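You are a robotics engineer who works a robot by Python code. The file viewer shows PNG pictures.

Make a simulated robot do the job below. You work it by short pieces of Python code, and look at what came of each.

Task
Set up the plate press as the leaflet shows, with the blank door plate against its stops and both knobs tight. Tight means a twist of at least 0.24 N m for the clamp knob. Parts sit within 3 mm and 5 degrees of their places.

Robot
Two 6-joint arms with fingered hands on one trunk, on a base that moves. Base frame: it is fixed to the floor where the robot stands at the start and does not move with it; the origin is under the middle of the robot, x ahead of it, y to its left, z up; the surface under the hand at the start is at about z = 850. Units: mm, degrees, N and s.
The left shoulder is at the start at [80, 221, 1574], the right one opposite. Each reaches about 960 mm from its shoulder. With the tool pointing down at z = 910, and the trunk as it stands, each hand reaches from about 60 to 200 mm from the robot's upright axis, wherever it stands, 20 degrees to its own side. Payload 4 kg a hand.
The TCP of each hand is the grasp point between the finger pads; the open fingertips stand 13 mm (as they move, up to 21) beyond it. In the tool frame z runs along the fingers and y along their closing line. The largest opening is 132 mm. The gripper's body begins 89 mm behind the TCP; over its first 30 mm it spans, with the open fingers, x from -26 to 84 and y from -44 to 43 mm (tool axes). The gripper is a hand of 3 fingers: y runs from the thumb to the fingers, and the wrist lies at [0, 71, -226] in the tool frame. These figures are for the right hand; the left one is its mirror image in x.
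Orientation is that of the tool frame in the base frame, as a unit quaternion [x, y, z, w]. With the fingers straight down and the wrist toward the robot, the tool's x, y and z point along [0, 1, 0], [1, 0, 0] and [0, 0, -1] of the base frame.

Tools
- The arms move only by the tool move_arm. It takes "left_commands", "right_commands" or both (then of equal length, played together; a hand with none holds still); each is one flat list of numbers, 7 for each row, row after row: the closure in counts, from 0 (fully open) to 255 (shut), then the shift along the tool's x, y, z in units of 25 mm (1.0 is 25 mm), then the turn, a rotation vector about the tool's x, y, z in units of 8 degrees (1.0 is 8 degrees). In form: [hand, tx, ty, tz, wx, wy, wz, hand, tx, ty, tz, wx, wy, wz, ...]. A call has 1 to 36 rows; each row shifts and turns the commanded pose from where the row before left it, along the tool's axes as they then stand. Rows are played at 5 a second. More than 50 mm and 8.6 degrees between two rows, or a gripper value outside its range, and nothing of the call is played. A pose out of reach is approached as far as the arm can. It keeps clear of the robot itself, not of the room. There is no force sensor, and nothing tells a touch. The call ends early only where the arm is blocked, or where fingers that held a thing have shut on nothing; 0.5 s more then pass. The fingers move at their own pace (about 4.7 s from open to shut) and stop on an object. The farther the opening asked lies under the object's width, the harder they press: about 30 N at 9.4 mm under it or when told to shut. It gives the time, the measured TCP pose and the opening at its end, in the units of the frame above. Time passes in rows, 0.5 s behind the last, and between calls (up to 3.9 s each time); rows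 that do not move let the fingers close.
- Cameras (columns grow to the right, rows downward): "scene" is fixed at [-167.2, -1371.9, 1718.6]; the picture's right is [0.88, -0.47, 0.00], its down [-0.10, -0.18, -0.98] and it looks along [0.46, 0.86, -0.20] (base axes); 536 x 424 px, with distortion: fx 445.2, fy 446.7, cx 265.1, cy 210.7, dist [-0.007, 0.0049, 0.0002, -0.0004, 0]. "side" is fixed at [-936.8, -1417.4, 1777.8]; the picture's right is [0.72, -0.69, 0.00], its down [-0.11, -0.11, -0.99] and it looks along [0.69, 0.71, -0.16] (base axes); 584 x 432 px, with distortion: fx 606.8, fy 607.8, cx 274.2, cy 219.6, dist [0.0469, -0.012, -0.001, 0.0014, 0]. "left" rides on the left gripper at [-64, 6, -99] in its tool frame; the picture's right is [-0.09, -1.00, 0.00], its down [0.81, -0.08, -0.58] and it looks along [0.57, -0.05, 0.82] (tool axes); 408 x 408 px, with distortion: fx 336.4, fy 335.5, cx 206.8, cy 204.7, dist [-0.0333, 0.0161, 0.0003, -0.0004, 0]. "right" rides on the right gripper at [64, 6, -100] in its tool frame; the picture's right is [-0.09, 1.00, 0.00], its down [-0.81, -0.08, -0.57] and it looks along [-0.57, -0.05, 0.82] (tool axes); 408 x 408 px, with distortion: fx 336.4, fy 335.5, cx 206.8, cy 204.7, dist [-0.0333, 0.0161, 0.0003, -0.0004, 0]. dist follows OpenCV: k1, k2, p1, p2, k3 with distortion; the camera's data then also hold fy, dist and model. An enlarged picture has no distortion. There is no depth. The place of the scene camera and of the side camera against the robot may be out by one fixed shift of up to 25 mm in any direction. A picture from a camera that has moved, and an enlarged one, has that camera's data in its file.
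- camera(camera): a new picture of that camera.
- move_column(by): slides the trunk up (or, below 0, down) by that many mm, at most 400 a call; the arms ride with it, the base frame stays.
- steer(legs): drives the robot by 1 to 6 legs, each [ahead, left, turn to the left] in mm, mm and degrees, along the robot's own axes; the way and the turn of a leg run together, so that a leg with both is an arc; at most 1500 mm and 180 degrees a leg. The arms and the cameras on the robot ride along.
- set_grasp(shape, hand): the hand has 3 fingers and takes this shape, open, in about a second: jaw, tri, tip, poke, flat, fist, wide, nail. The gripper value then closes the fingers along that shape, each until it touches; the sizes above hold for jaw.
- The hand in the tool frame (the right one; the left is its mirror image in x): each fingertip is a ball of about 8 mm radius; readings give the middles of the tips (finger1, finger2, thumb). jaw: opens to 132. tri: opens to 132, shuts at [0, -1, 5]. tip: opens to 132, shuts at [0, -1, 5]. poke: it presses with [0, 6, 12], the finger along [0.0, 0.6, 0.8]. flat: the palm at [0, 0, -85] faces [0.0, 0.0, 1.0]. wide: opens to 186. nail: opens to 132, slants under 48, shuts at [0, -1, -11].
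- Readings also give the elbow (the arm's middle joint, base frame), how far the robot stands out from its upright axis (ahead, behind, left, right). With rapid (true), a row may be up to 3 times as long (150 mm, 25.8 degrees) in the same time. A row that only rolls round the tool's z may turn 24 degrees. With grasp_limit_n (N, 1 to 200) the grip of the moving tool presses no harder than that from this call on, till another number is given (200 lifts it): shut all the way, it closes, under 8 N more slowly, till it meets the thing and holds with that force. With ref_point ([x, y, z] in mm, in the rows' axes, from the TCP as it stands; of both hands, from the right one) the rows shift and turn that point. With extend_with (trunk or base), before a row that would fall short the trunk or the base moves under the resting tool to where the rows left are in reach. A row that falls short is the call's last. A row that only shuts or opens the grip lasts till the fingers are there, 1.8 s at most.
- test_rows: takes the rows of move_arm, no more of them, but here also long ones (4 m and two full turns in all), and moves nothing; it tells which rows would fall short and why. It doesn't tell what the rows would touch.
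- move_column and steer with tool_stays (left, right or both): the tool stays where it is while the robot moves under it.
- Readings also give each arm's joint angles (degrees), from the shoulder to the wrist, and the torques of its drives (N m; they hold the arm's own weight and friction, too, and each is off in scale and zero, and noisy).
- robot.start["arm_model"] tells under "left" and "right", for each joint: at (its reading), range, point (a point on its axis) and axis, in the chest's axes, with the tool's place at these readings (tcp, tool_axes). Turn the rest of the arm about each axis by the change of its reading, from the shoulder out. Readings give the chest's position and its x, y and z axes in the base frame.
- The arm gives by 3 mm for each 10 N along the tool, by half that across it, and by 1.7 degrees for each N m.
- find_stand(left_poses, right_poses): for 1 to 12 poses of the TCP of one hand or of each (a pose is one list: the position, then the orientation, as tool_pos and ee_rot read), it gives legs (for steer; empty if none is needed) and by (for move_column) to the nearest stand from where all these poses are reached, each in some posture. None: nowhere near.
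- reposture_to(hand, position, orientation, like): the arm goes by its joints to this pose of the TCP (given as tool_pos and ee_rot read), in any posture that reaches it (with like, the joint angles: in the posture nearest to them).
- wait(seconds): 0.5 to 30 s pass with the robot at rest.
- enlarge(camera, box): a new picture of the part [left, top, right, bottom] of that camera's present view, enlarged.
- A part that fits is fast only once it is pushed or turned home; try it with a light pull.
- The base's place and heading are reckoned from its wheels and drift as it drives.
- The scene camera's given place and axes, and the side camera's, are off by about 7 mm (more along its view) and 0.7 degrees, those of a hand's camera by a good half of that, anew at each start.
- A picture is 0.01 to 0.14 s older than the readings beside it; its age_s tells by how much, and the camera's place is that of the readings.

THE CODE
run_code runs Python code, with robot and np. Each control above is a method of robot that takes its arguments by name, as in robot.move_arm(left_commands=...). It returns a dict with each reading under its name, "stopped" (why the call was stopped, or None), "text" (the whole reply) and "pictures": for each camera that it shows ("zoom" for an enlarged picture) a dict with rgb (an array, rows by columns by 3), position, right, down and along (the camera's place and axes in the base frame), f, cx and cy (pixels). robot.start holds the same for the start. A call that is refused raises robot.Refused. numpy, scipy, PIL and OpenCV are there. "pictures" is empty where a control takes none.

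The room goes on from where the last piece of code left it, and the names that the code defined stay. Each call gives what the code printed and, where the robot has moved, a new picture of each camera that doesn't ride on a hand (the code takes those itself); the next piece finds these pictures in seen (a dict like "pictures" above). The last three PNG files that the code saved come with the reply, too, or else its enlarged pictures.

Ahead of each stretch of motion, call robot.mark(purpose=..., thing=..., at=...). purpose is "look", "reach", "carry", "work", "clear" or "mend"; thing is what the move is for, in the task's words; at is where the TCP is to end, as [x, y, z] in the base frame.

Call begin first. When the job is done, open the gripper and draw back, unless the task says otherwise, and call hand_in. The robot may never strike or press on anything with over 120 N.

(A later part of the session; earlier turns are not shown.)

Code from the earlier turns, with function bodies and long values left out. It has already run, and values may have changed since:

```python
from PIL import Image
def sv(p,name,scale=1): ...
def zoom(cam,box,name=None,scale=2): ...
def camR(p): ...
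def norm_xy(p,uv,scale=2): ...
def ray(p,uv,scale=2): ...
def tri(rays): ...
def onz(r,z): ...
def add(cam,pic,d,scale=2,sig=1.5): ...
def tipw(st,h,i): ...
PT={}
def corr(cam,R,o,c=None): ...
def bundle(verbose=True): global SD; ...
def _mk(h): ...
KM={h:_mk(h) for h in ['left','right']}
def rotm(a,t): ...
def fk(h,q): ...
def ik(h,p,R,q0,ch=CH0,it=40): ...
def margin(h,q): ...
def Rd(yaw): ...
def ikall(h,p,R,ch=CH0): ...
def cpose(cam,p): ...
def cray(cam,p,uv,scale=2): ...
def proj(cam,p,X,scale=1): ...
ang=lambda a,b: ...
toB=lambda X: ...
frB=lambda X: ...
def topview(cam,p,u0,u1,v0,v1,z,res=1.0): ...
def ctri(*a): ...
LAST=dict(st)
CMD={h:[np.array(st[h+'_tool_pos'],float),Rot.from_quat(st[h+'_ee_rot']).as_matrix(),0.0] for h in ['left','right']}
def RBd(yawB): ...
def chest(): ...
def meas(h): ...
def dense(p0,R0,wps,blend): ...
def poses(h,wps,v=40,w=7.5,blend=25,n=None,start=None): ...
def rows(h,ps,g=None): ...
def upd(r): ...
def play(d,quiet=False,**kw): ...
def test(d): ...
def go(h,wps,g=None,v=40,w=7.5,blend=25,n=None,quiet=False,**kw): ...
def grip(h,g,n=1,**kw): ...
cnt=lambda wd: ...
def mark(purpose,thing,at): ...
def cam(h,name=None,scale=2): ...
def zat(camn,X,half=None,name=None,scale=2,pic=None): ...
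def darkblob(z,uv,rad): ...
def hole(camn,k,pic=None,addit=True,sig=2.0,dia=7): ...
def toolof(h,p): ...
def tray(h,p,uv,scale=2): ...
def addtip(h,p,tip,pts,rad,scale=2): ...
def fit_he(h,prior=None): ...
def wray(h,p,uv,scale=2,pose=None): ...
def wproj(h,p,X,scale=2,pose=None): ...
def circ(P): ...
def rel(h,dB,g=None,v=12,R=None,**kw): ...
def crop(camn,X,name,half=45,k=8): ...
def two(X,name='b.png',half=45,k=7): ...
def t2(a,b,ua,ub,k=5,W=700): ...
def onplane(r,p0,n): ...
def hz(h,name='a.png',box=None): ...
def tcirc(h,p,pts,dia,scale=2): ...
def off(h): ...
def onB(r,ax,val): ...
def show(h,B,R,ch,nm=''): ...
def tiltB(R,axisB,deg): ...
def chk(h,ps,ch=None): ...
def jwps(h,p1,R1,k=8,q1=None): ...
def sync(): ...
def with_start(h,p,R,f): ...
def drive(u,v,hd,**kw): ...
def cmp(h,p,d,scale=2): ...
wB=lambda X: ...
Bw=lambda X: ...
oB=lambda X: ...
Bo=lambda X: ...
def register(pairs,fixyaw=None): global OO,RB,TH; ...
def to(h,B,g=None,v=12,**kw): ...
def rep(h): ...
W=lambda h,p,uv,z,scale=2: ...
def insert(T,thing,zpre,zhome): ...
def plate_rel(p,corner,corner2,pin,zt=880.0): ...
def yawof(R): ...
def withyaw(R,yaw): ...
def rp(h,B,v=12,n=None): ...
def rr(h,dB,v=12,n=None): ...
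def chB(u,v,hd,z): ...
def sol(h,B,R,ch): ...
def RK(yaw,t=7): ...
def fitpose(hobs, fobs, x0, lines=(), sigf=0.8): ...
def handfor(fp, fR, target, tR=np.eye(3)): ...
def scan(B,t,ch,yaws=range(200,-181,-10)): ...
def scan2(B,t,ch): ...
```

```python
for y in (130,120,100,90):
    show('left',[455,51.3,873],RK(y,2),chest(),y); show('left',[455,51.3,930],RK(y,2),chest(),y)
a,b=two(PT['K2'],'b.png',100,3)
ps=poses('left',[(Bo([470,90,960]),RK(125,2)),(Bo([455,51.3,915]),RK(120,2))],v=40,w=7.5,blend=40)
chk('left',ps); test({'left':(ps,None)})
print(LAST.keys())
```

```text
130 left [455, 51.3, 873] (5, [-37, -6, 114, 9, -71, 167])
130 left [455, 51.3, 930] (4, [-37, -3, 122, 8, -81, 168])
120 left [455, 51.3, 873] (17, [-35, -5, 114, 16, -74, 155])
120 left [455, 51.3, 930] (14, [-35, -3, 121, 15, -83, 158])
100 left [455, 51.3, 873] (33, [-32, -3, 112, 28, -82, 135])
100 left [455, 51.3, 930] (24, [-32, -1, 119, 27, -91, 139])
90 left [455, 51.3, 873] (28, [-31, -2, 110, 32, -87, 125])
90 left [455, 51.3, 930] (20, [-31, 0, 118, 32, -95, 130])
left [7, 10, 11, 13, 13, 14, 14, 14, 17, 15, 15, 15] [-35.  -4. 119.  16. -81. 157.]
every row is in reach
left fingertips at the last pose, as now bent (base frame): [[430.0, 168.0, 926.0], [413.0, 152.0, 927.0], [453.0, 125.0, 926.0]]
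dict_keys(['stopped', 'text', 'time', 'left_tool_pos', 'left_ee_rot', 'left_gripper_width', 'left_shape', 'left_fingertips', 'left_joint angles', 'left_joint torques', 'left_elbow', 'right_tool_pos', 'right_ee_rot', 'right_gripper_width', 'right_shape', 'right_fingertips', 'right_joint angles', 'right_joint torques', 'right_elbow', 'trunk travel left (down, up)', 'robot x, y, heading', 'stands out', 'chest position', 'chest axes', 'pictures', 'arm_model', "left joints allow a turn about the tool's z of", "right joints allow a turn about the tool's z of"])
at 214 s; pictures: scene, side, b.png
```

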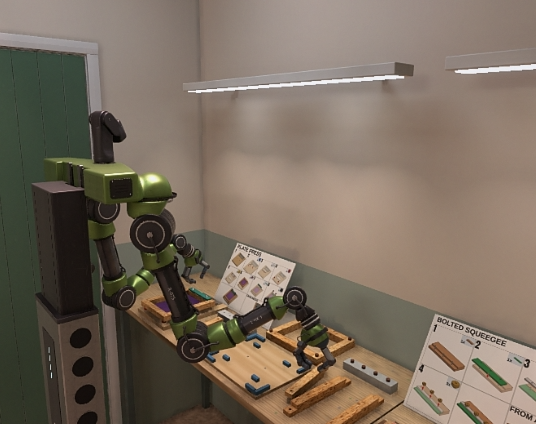

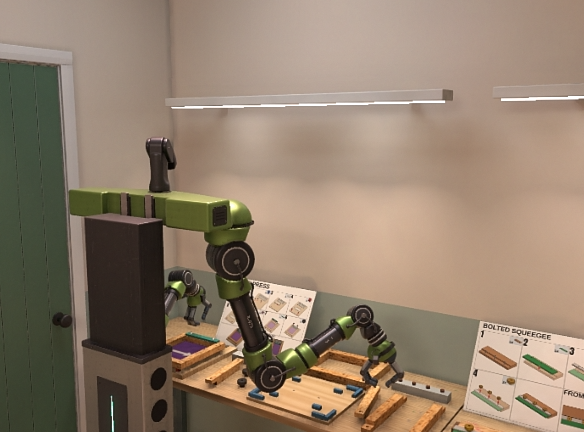

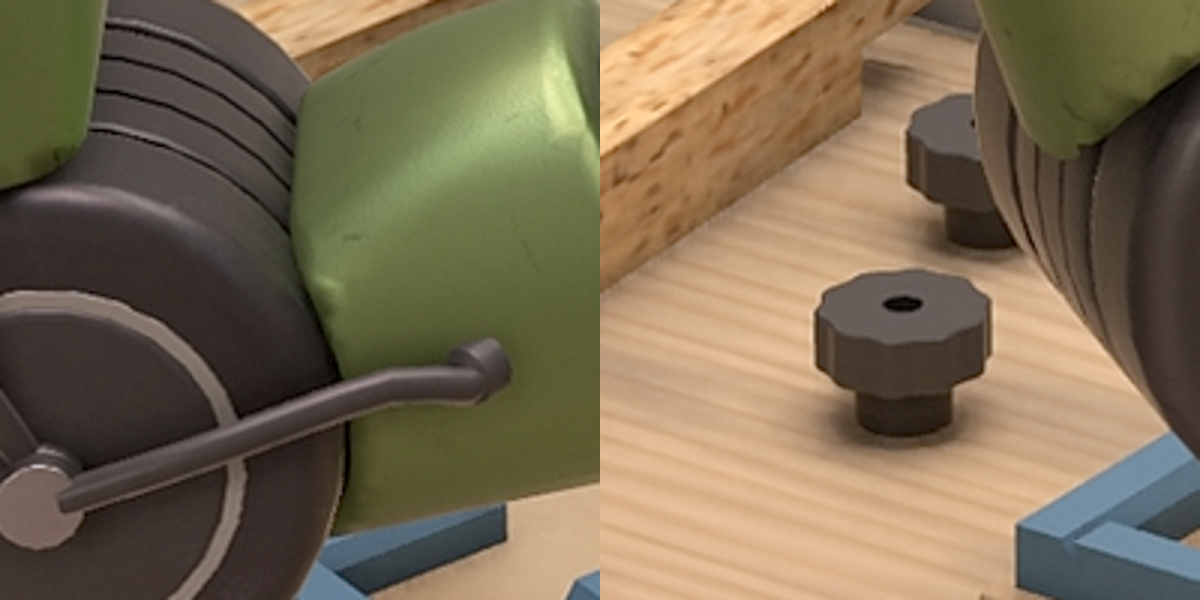

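```python
mark('reach','black clamp knob',Bo([455,51.3,873]))
r=upd(robot.set_grasp(shape='jaw',hand='left')); CMD['left'][2]=0
go('left',[(Bo([470,90,960]),RK(123,2)),(Bo([456,49.6,905]),RK(120,2))],g=cnt(54),v=40,w=7.5,blend=40)
Lk=cam('left','a.png')
zk=hz('left','zh.png',[110,20,310,220])
```

```text
left t 217.7 B [455.7  48.3 906. ] yaw 120.0 err [-0.3 -1.3  1. ] rot [0.11, -0.14, -0.01] w 53.6 stop None
    tips [[-11.5, 34.5, 6.2], [11.2, 35.6, 5.1], [-0.9, -35.1, 4.3]] q [-35.8, -4.2, 0.0, 118.6, 14.9, -79.2, 157.4] tq [-2.04, 7.45, -0.8, 7.57, 0.29, 0.51, 0.04] chz 1404.1
at 218 s; pictures: scene, side, a.png, zh.png
```

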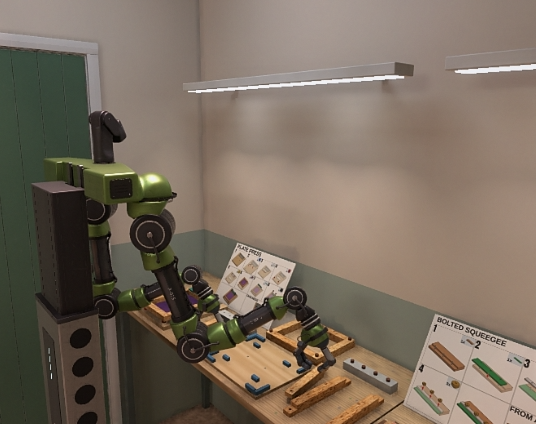

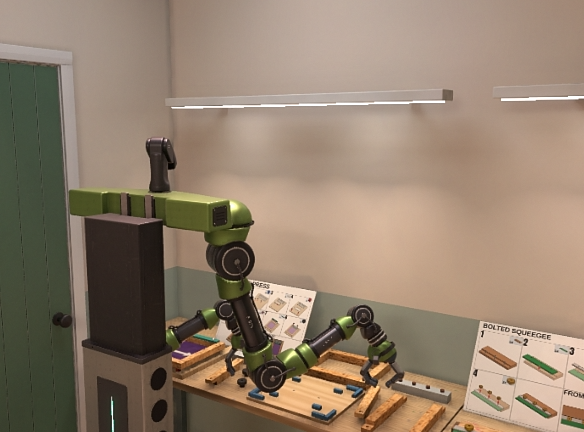

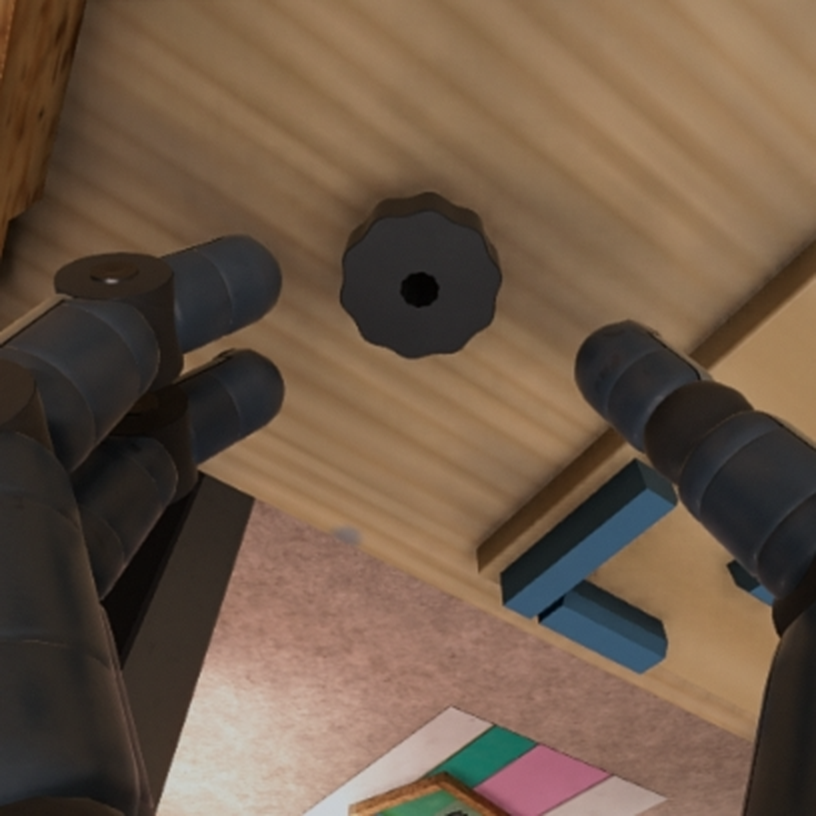

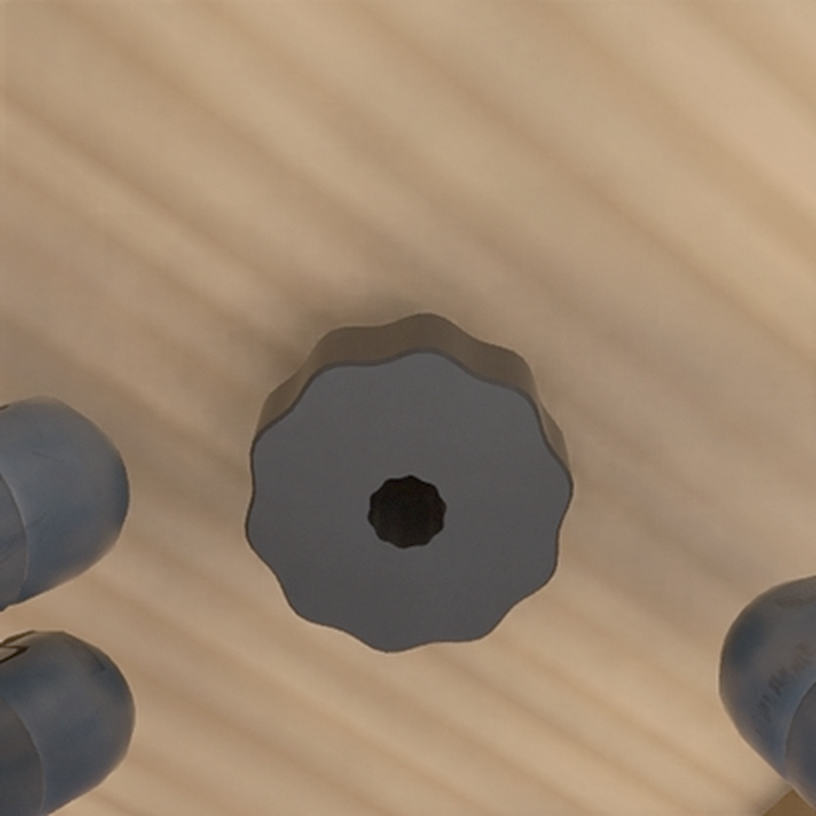

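```python
lob=[(421,350),(523,391),(573,487),(552,582),(481,640),(388,652),(299,616),(246,535),(253,440),(324,365)]
for z in (873,875,877):
    P=np.array([oB(W('left',zk,p,z)) for p in lob]); c,d=circ(P); print(z,c,d, oB(W('left',zk,(407,512),z)))
print(np.round(np.degrees(np.arctan2(P[:,1]-c[1],P[:,0]-c[0]))%36,1))
a,b=two(PT['K2'],'b.png',60,5)
```

```text
873 [453.5  50.9 873. ] 36.22838169826305 [453.4  50.9 873. ]
875 [454.3  51.4 875. ] 35.695153688477895 [454.2  51.4 875. ]
877 [455.1  51.9 877. ] 35.16192567871227 [455.   51.9 877. ]
[31.  30.2 27.1 26.1 27.5 28.3 28.  26.9 27.1 27.2]
at 218 s; pictures: b.png
```

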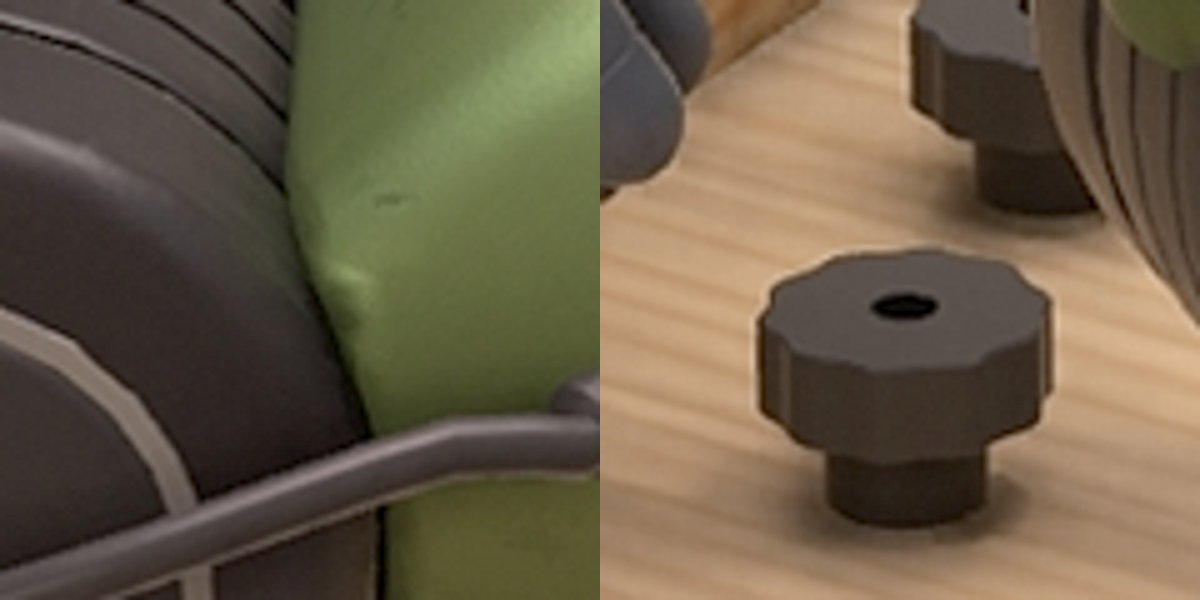

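```python
go('left',[(Bo([455.0,50.0,872.4]),RK(118,2))],g=cnt(46),v=10)
hz('left','zh.png')
grip('left',255,1,grasp_limit_n=12)
zk=hz('left','a.png')
a,b=two(PT['K2'],'b.png',60,5)
```

```text
left t 219.0 B [454.   47.7 872.3] yaw 118.1 err [-1.  -2.3 -0.1] rot [0.19, 0.02, 0.14] w 45.7 stop None
    tips [[-11.8, 30.6, 4.8], [12.0, 30.9, 4.6], [-0.2, -31.8, 5.1]] q [-35.7, -5.5, 0.0, 114.2, 16.3, -74.4, 154.1] tq [-2.36, 7.71, -1.25, 8.19, 0.23, 0.63, 0.04] chz 1404.1
left t 220.4 B [454.   47.5 872.3] yaw 118.1 err [-1.  -2.5 -0.1] rot [0.19, 0.02, 0.14] w 30.7 stop None
    tips [[-12.2, 22.5, 4.9], [11.8, 21.7, 4.8], [-0.1, -22.6, 3.5]] q [-35.7, -5.5, 0.0, 114.2, 16.3, -74.4, 154.1] tq [-1.74, 7.64, -1.01, 8.58, 0.14, 0.53, 0.05] chz 1404.1
at 220 s; pictures: scene, side, zh.png, a.png, b.png
```

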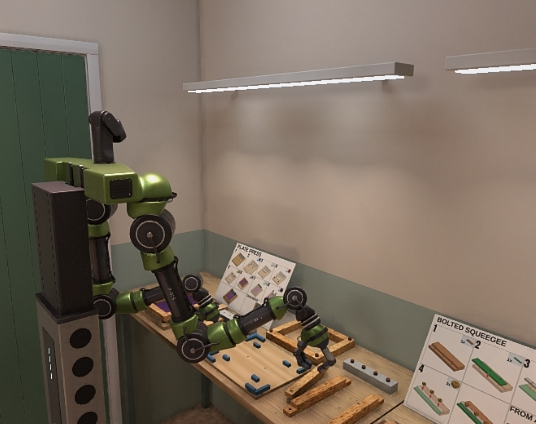

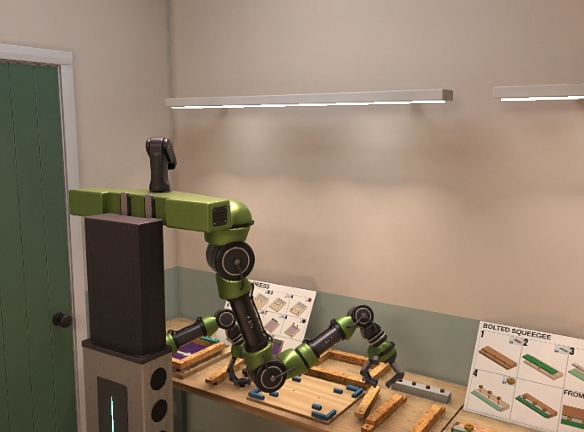

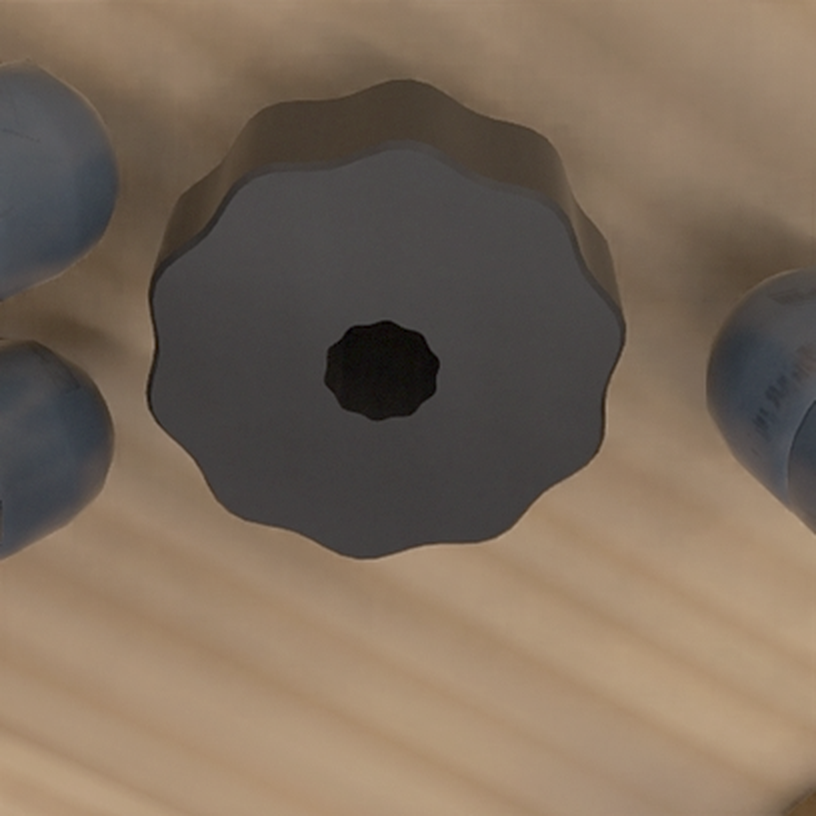

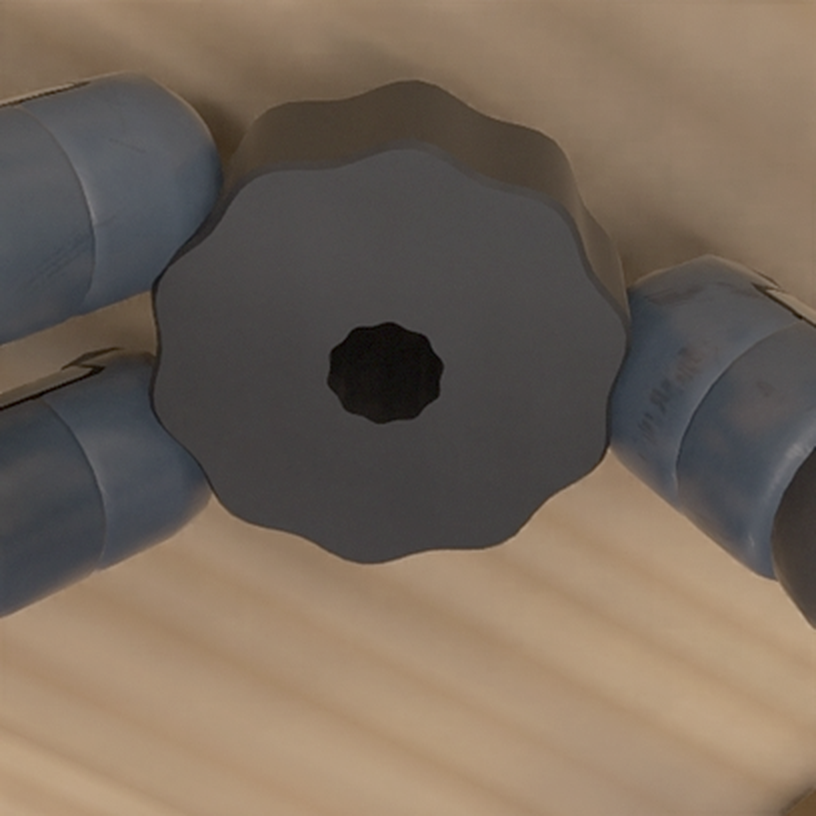

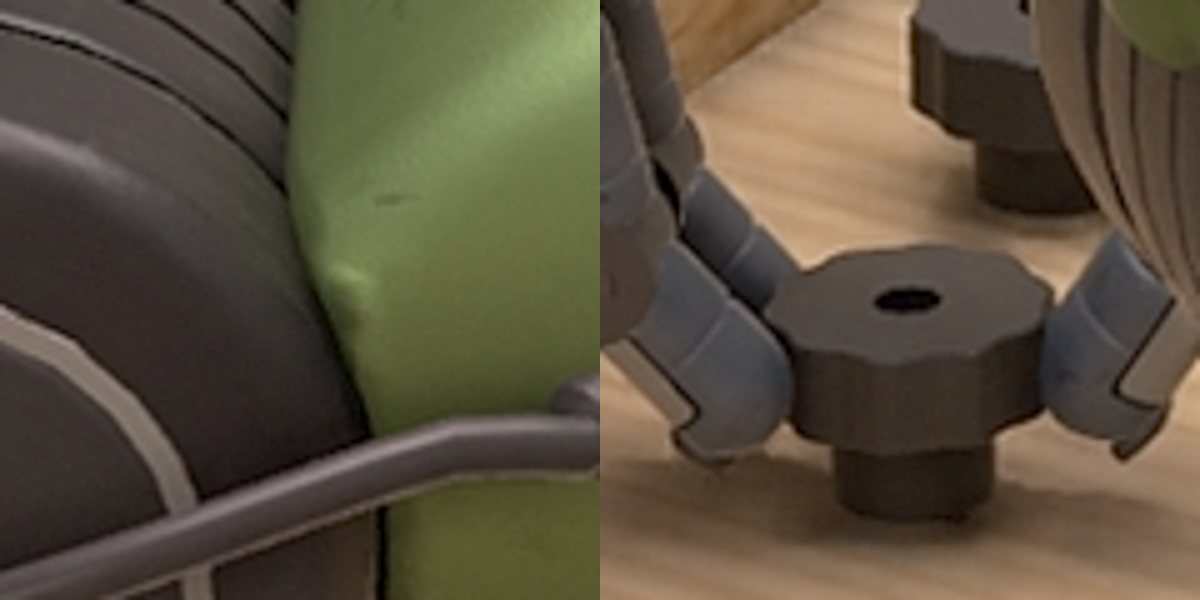

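```python
mark('carry','black clamp knob',Bo([631.5,452.8,945]))
print(LAST['trunk travel left (down, up)'])
r=upd(robot.move_column(by=178)); print(r['stopped']); sync(); rep('left'); rep('right')
zk=hz('left','a.png')
Xk=Bw(oB(meas('left')[0])+[0,0,-8])
a,b=two(Xk,'b.png',50,7)
```

```text
[-657.0, 183.0]
None
left t 223.1 B [ 454.7   49.1 1049.8] yaw 118.1 err [0. 0. 0.] rot [0.0, 0.0, -0.0] w 30.6 stop None
    tips [[-12.2, 22.5, 4.9], [11.8, 21.7, 4.8], [-0.1, -22.6, 3.5]] q [-35.7, -5.6, 0.0, 114.1, 16.4, -74.3, 154.0] tq [-1.05, 7.71, -1.1, 9.27, 0.18, 0.45, 0.03] chz 1583.2
right t 223.1 B [ 520.2 -454.9 1130.6] yaw 105.7 err [0. 0. 0.] rot [0.0, -0.0, 0.0] w 23.7 stop None
    tips [[12.6, 20.5, -11.2], [-12.6, 20.0, -11.6], [-0.2, -21.2, -12.4]] q [35.2, 11.1, 0.0, 108.3, -24.2, -86.4, -146.2] tq [-1.43, 12.53, 0.27, 7.61, -0.25, 0.57, 0.26] chz 1583.2
at 223 s; pictures: scene, side, a.png, b.png
```

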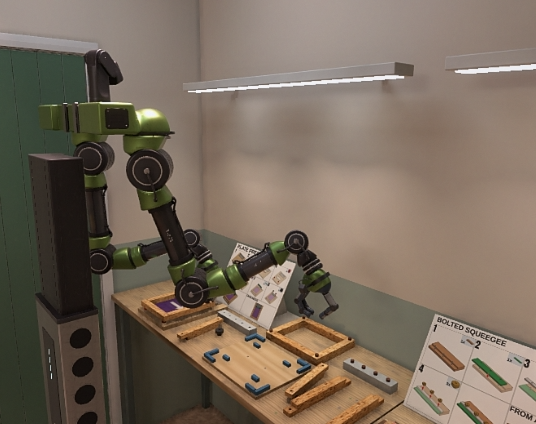

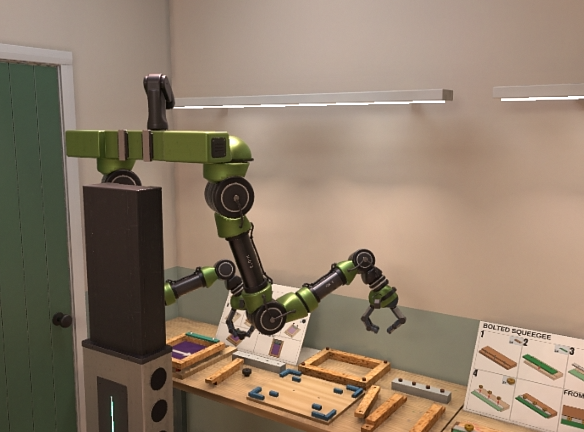

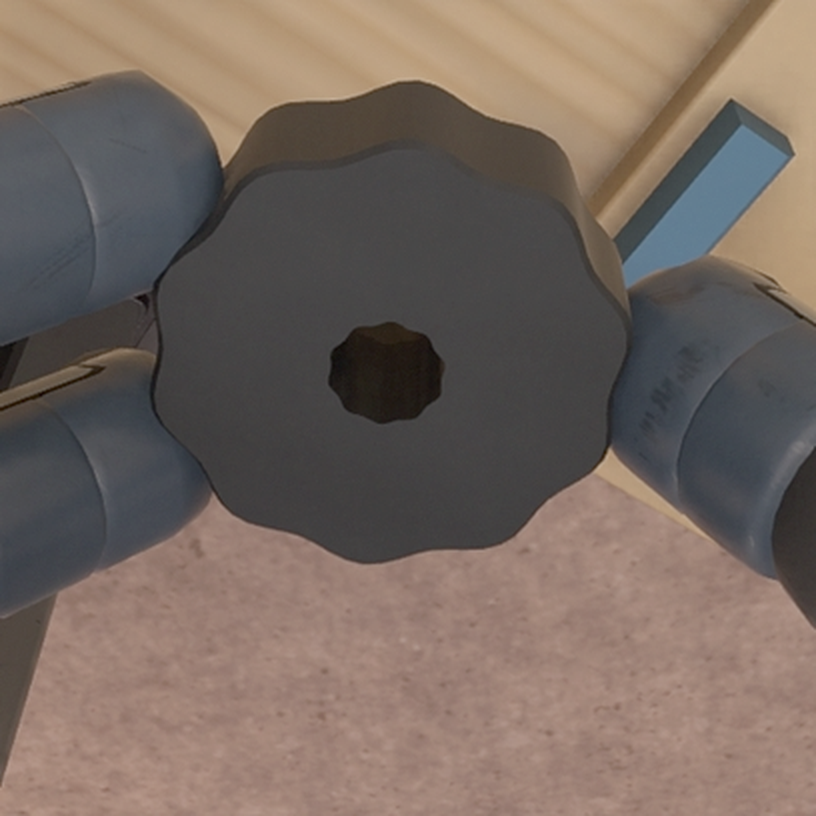

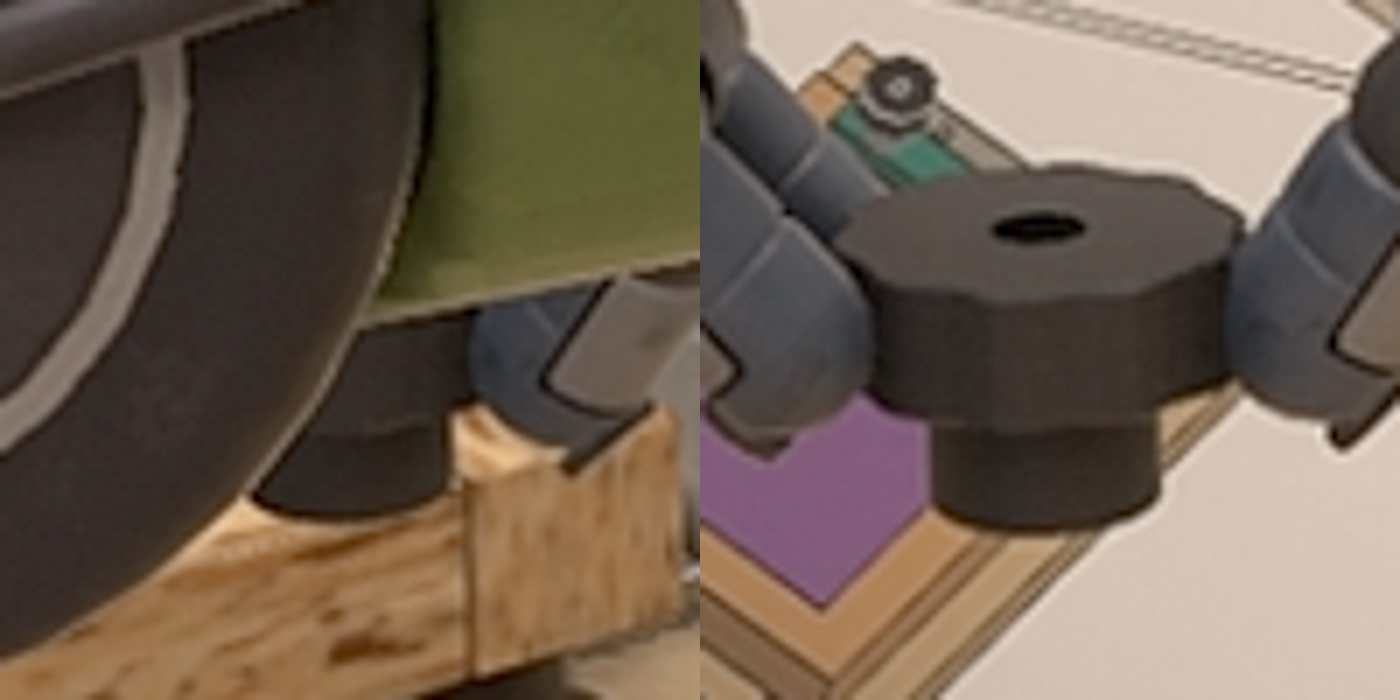

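```python
lob=[(412,140),(555,201),(631,325),(605,456),(502,545),(368,563),(235,517),(154,410),(159,280),(260,174)]
kt=tcirc('left',zk,lob,36); print(kt)
T=3
ax=RK(0,T).T@np.array([0,0,-1.]); kb=kt+24.3*ax; print(ax,kb)
def KP(B,yaw,kb,t=3):
    R=RK(yaw,t); return (Bo(B)-R@kb,R)
SL=np.array([631.3,453.0,922.7])
ps=poses('left',[KP(SL+[-10,-20,55],176,kb),KP(SL+[0,0,7],180,kb)],v=40,w=7.5,blend=30)
chk('left',ps); r=test({'left':(ps,None)})
if 'every row' in r['text']:
    play({'left':(ps,None)})
    zk=hz('left','a.png',[110,65,310,265])
    a,b=two(PT['SLt']+[0,0,10],'b.png',50,7)
```

```text
[-1.5  2.3 -2.1]
[ 0.  -0.1  1. ] [-1.5  1.1 22.1]
left [19, 20, 20, 21, 21, 22, 22, 21, 20, 19, 16, 16, 17, 17] [ 20.  12.  77.  15. -54. 155.]
every row is in reach
left fingertips at the last pose, as now bent (base frame): [[502.0, 580.0, 949.0], [508.0, 557.0, 949.0], [548.0, 578.0, 948.0]]
left t 226.5 B [635.1 450.3 952.5] yaw 179.8 err [ 1.6 -1.1  0.7] rot [0.04, -0.31, -0.19] w 29.4 stop None
    tips [[-11.7, 21.3, 5.2], [11.8, 21.1, 4.3], [-0.6, -22.8, 3.4]] q [19.3, 10.9, 0.0, 78.9, 14.5, -54.8, 155.7] tq [-1.26, 12.99, -0.76, 8.64, 0.04, 0.56, -0.08] chz 1582.8
at 227 s; pictures: scene, side, a.png, b.png
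```

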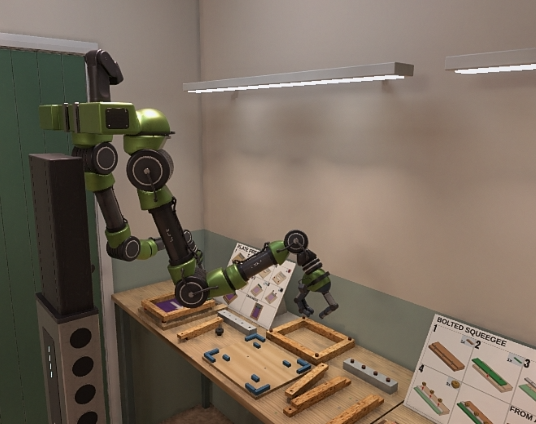

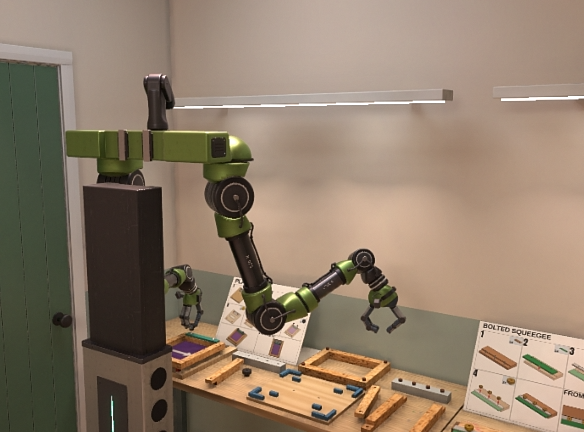

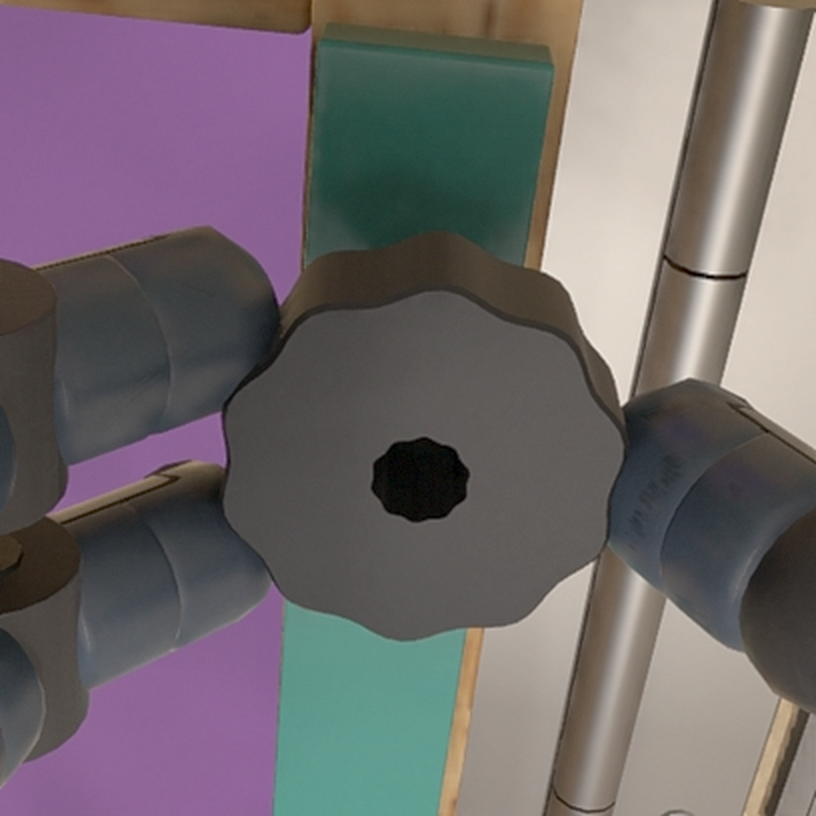

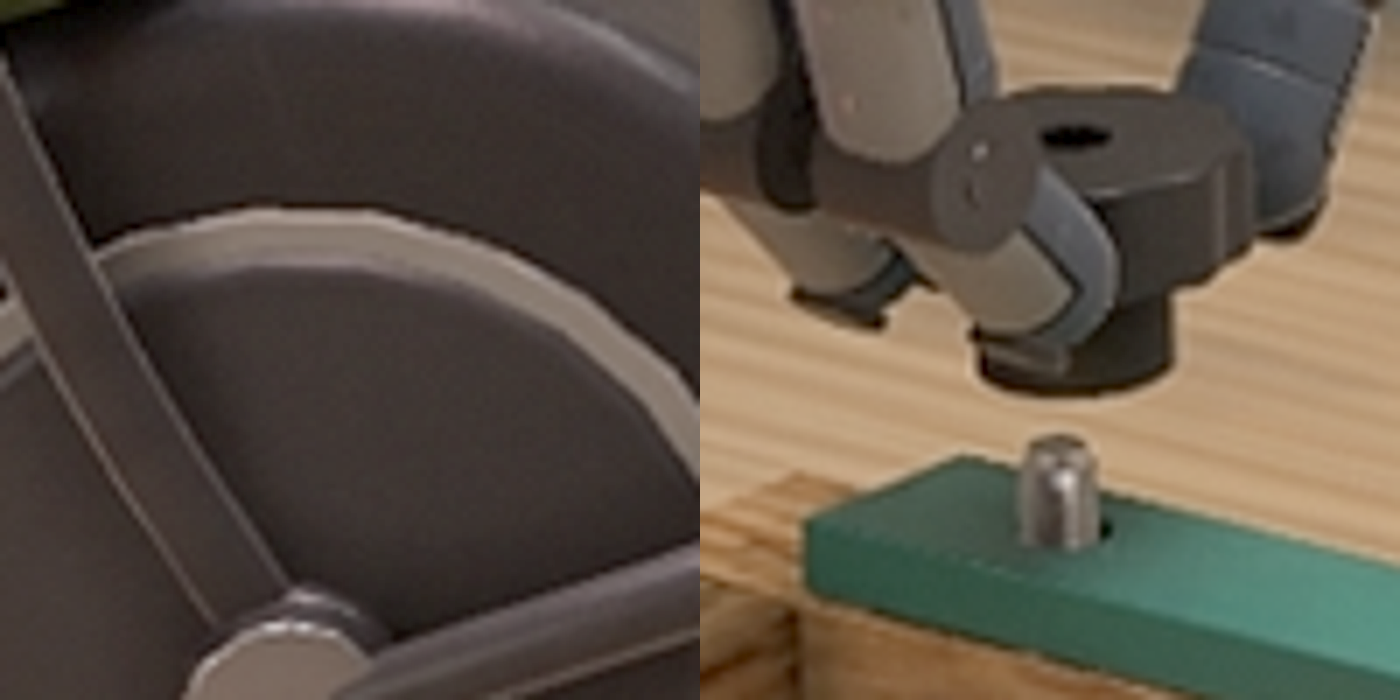

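```python
p,R=meas('left')
for z in (913,914,915):
    c1,c2=oB(W('left',zk,(318,37),z)),oB(W('left',zk,(554,65),z))
    e1,e2=oB(W('left',zk,(284,605),z)),oB(W('left',zk,(467,630),z))
    print(z,c1,c2,e1,e2)
print('knob base',oB(p+R@kb),'top',oB(p+R@kt))
print(oB(W('left',zk,(421,479),oB(p+R@kt)[2])))
Lk=cam('left','a.png')
print(LAST["left joints allow a turn about the tool's z of"])
ps=[KP(SL+[0,0,-1],y,kb) for y in np.arange(180,-121,-20)]
chk('left',ps); r=test({'left':(ps,None)})
ps=[KP(SL+[0,0,-10],y,kb) for y in np.arange(180,-141,-20)]
chk('left',ps); r=test({'left':(ps,None)})
```

```text
913 [619.6 477.2 913. ] [643.5 476.9 913. ] [619.  405.5 913. ] [643.3 404.2 913. ]
914 [619.6 477.5 914. ] [643.4 477.1 914. ] [619.1 406.3 914. ] [643.2 405.  914. ]
915 [619.7 477.7 915. ] [643.3 477.4 915. ] [619.2 407.  915. ] [643.1 405.8 915. ]
knob base [633.  451.9 930.4] top [632.9 451.9 954.7]
[633.5 452.1 954.7]
[330.0, -10.0]
left [17, 42, 44, 33, 23, 14, 8, 4, 3, 4, 7, 13, 21, 31, 42, 47] [  13.   14.   72.  -30.  -63. -125.]
every row is in reach
left fingertips at the last pose, as now bent (base frame): [[508.0, 559.0, 941.0], [532.0, 552.0, 941.0], [534.0, 598.0, 940.0]]
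left [17, 43, 45, 34, 24, 16, 10, 6, 5, 6, 9, 15, 22, 32, 43, 48, 24] [  15.   13.   73.  -19.  -53. -148.]
every row is in reach
left fingertips at the last pose, as now bent (base frame): [[504.0, 565.0, 932.0], [524.0, 551.0, 932.0], [541.0, 593.0, 931.0]]
at 227 s; pictures: scene, side, a.png
```

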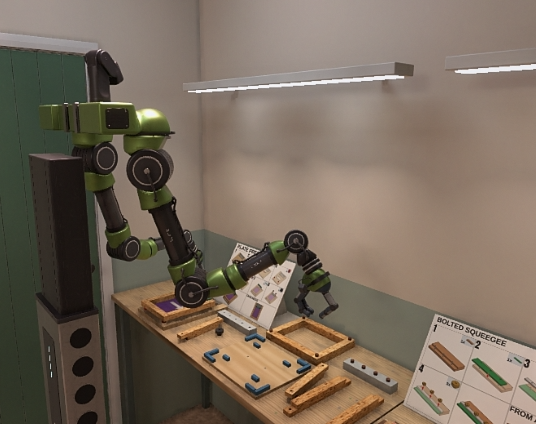

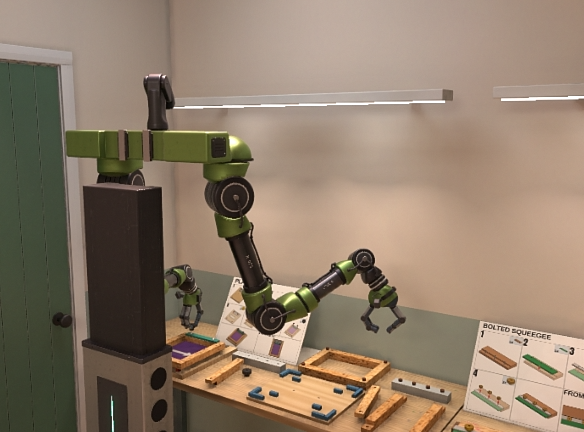

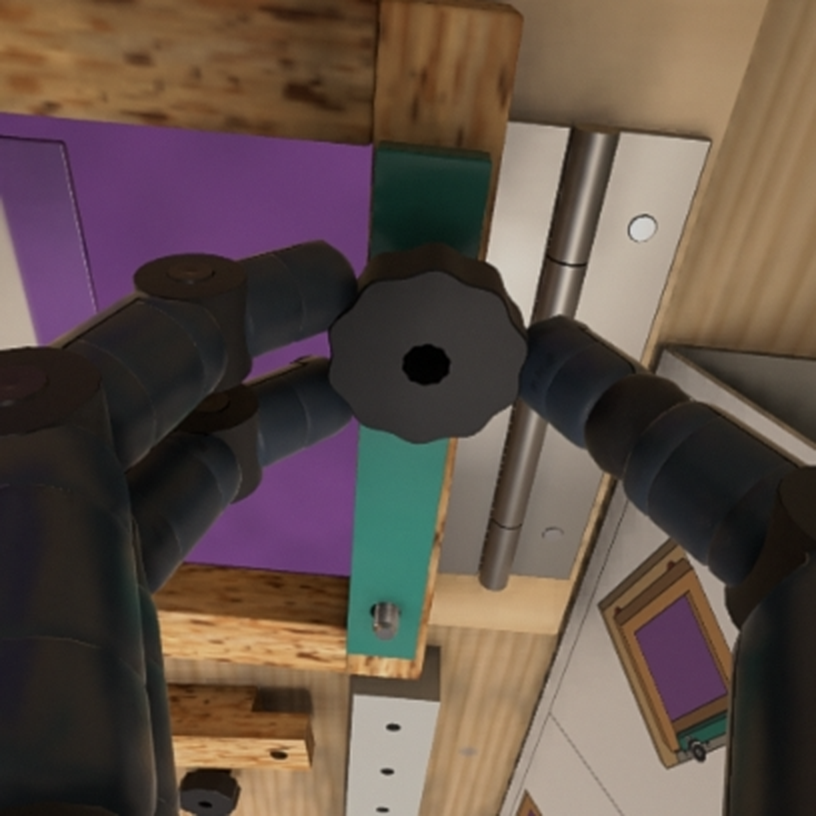

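```python
kb=kb+[0.1,-0.5,0]; kt=kt+[0.1,-0.5,0]
rel('left',[-1.0,0.4,-6],v=3)
p,R=meas('left'); print('knob base',oB(p+R@kb))
def sidez(X,name='b.png',half=40,k=10):
    b=crop('side',X,None,half,k); Image.fromarray((255*(np.array(b['im'])/255.)**0.65).astype(np.uint8)).save(name); return b
b=sidez(PT['SLt']+[0,0,8])
```

```text
left t 227.7 B [634.7 451.7 947.6] yaw 179.8 err [ 2.2 -0.2  1.8] rot [0.2, -0.33, -0.19] w 29.4 stop None
    tips [[-11.7, 21.3, 5.2], [11.8, 21.1, 4.3], [-0.6, -22.8, 3.4]] q [19.4, 11.0, 0.0, 77.9, 14.7, -53.9, 155.3] tq [-2.03, 12.82, -0.99, 8.97, 0.15, 0.52, 0.12] chz 1582.8
knob base [633.1 453.2 925.5]
at 228 s; pictures: scene, side, b.png
```

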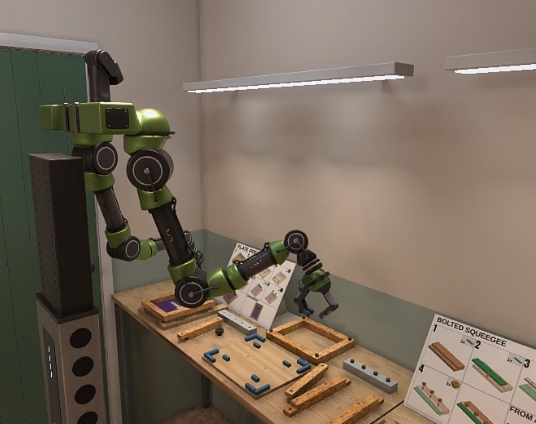

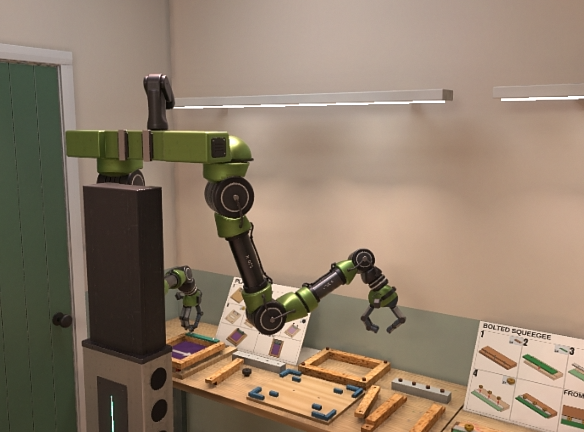

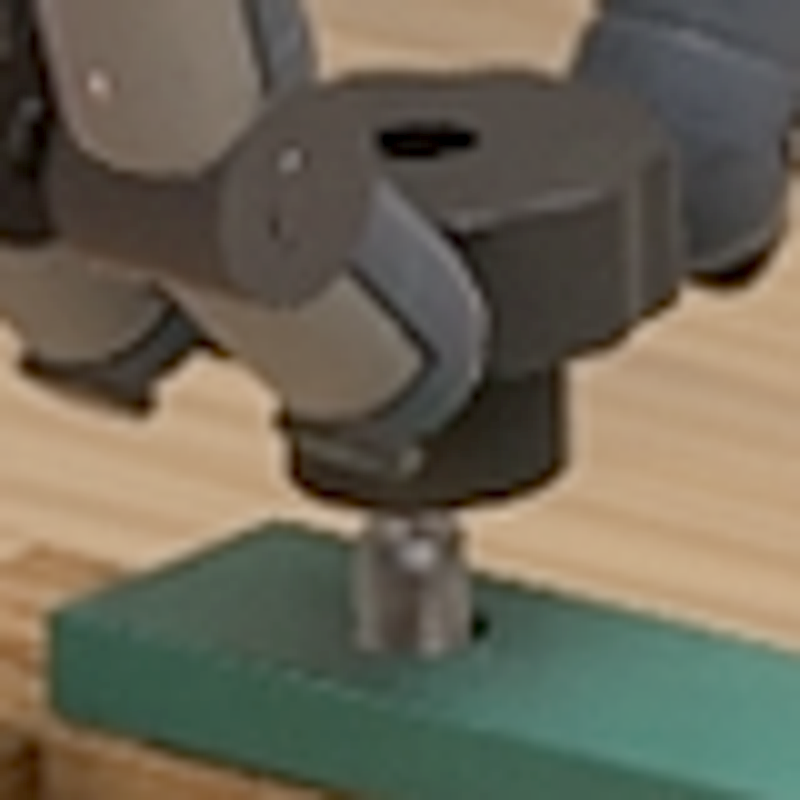

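```python
c0=CMD['left'][0]
go('left',[(c0+frB([-1.2,0,-1.0]),None),(c0+frB([-1.2,0,-3.5]),None)],v=2,blend=0)
p,R=meas('left'); print('knob base',oB(p+R@kb))
b=sidez(PT['SLt']+[0,0,8])
zk=hz('left','a.png',[110,65,310,265])
```

```text
left t 228.7 B [633.1 450.6 943. ] yaw 179.8 err [ 1.8 -1.3  0.7] rot [0.2, -0.33, -0.19] w 29.4 stop None
    tips [[-11.7, 21.3, 5.2], [11.8, 21.1, 4.3], [-0.6, -22.8, 3.4]] q [19.5, 10.9, 0.0, 77.2, 14.9, -53.3, 154.9] tq [-1.9, 13.15, -0.56, 8.11, 0.13, 0.57, 0.09] chz 1582.8
knob base [631.5 452.1 920.9]
at 229 s; pictures: scene, side, b.png, a.png
```

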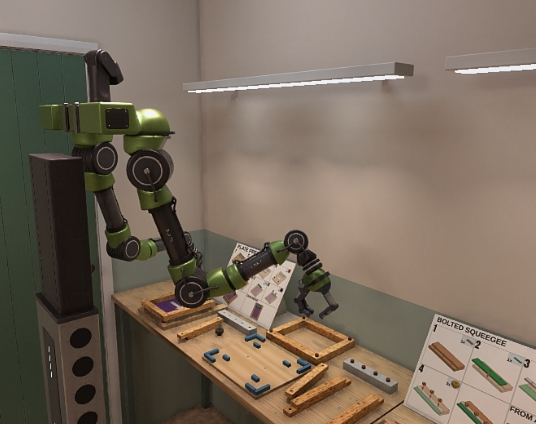

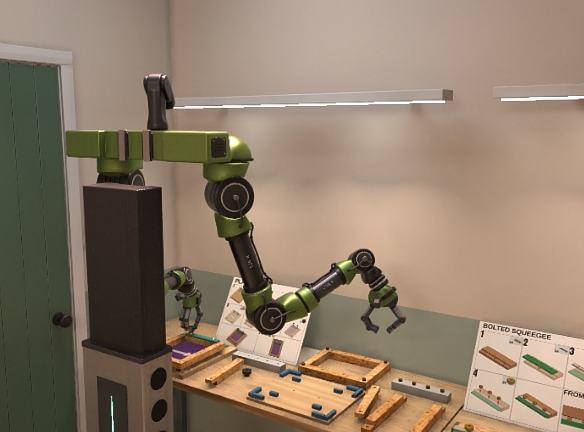

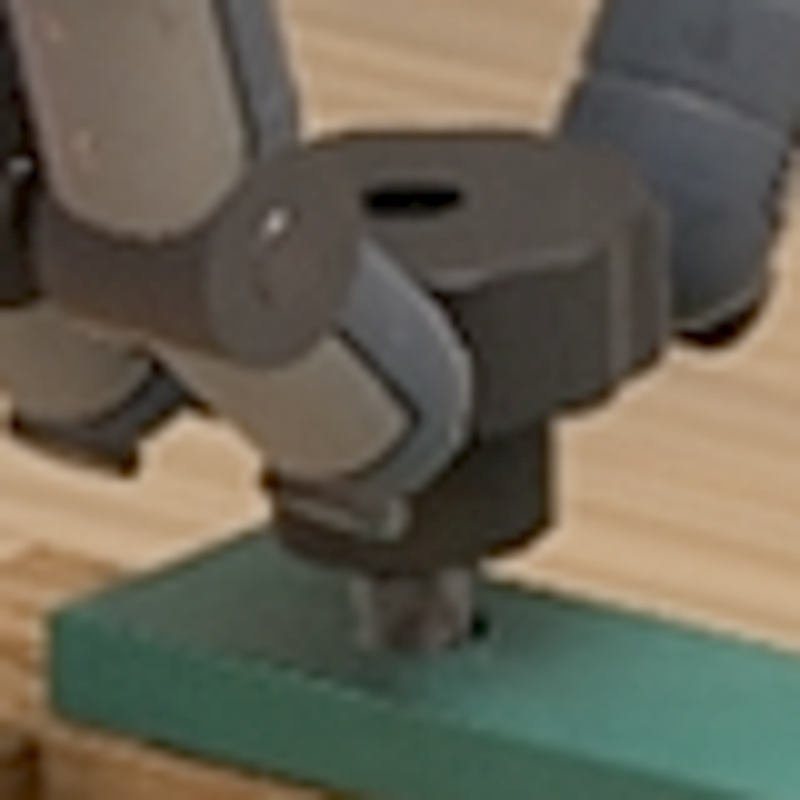

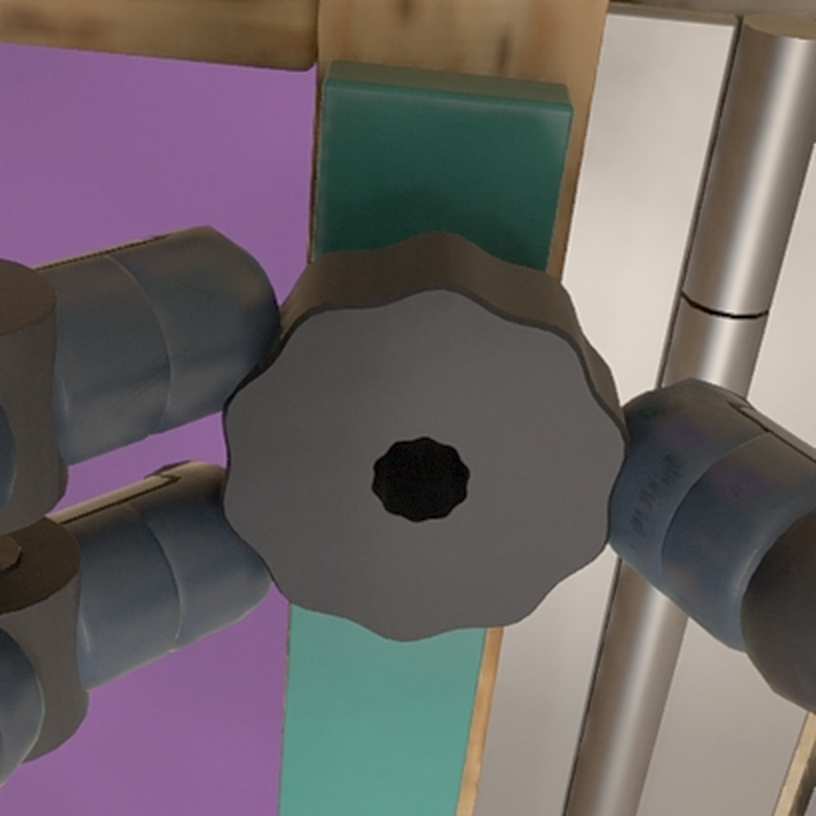

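```python
mark('work','black clamp knob',Bo([631.5,452.8,936]))
cb=oB(CMD['left'][0]+CMD['left'][1]@kb); print(cb)
AX=np.array([630.4,453.2])
ps=[KP([*cb[:2],cb[2]-1],180,kb),KP([*cb[:2],cb[2]-2],178,kb)]
ys=np.r_[np.arange(173,30,-8.4),27]
for i,y in enumerate(ys):
    s=min(1,(i+1)/8); ps.append(KP([*(cb[:2]*(1-s)+AX*s),cb[2]-2-(180-y)/360*1.25],y,kb))
play({'left':(ps,None)})
p,R=meas('left'); print('knob base',oB(p+R@kb))
b=sidez(PT['SLt']+[0,0,8])
zk=hz('left','a.png',[110,65,310,265])
```

```text
[629.6 453.3 920.2]
left t 233.4 B [629.6 454.3 940.3] yaw 26.8 err [1.4 0.6 0.6] rot [-0.44, -0.07, -0.19] w 29.4 stop None
    tips [[-11.7, 21.3, 5.2], [11.8, 21.1, 4.3], [-0.6, -22.8, 3.4]] q [18.6, 33.5, 0.0, 42.3, 5.6, -112.5, 8.3] tq [-4.49, 20.55, -1.19, 8.37, 1.16, 0.03, -0.58] chz 1582.5
knob base [631.8 453.7 918.2]
at 233 s; pictures: scene, side, b.png, a.png
```

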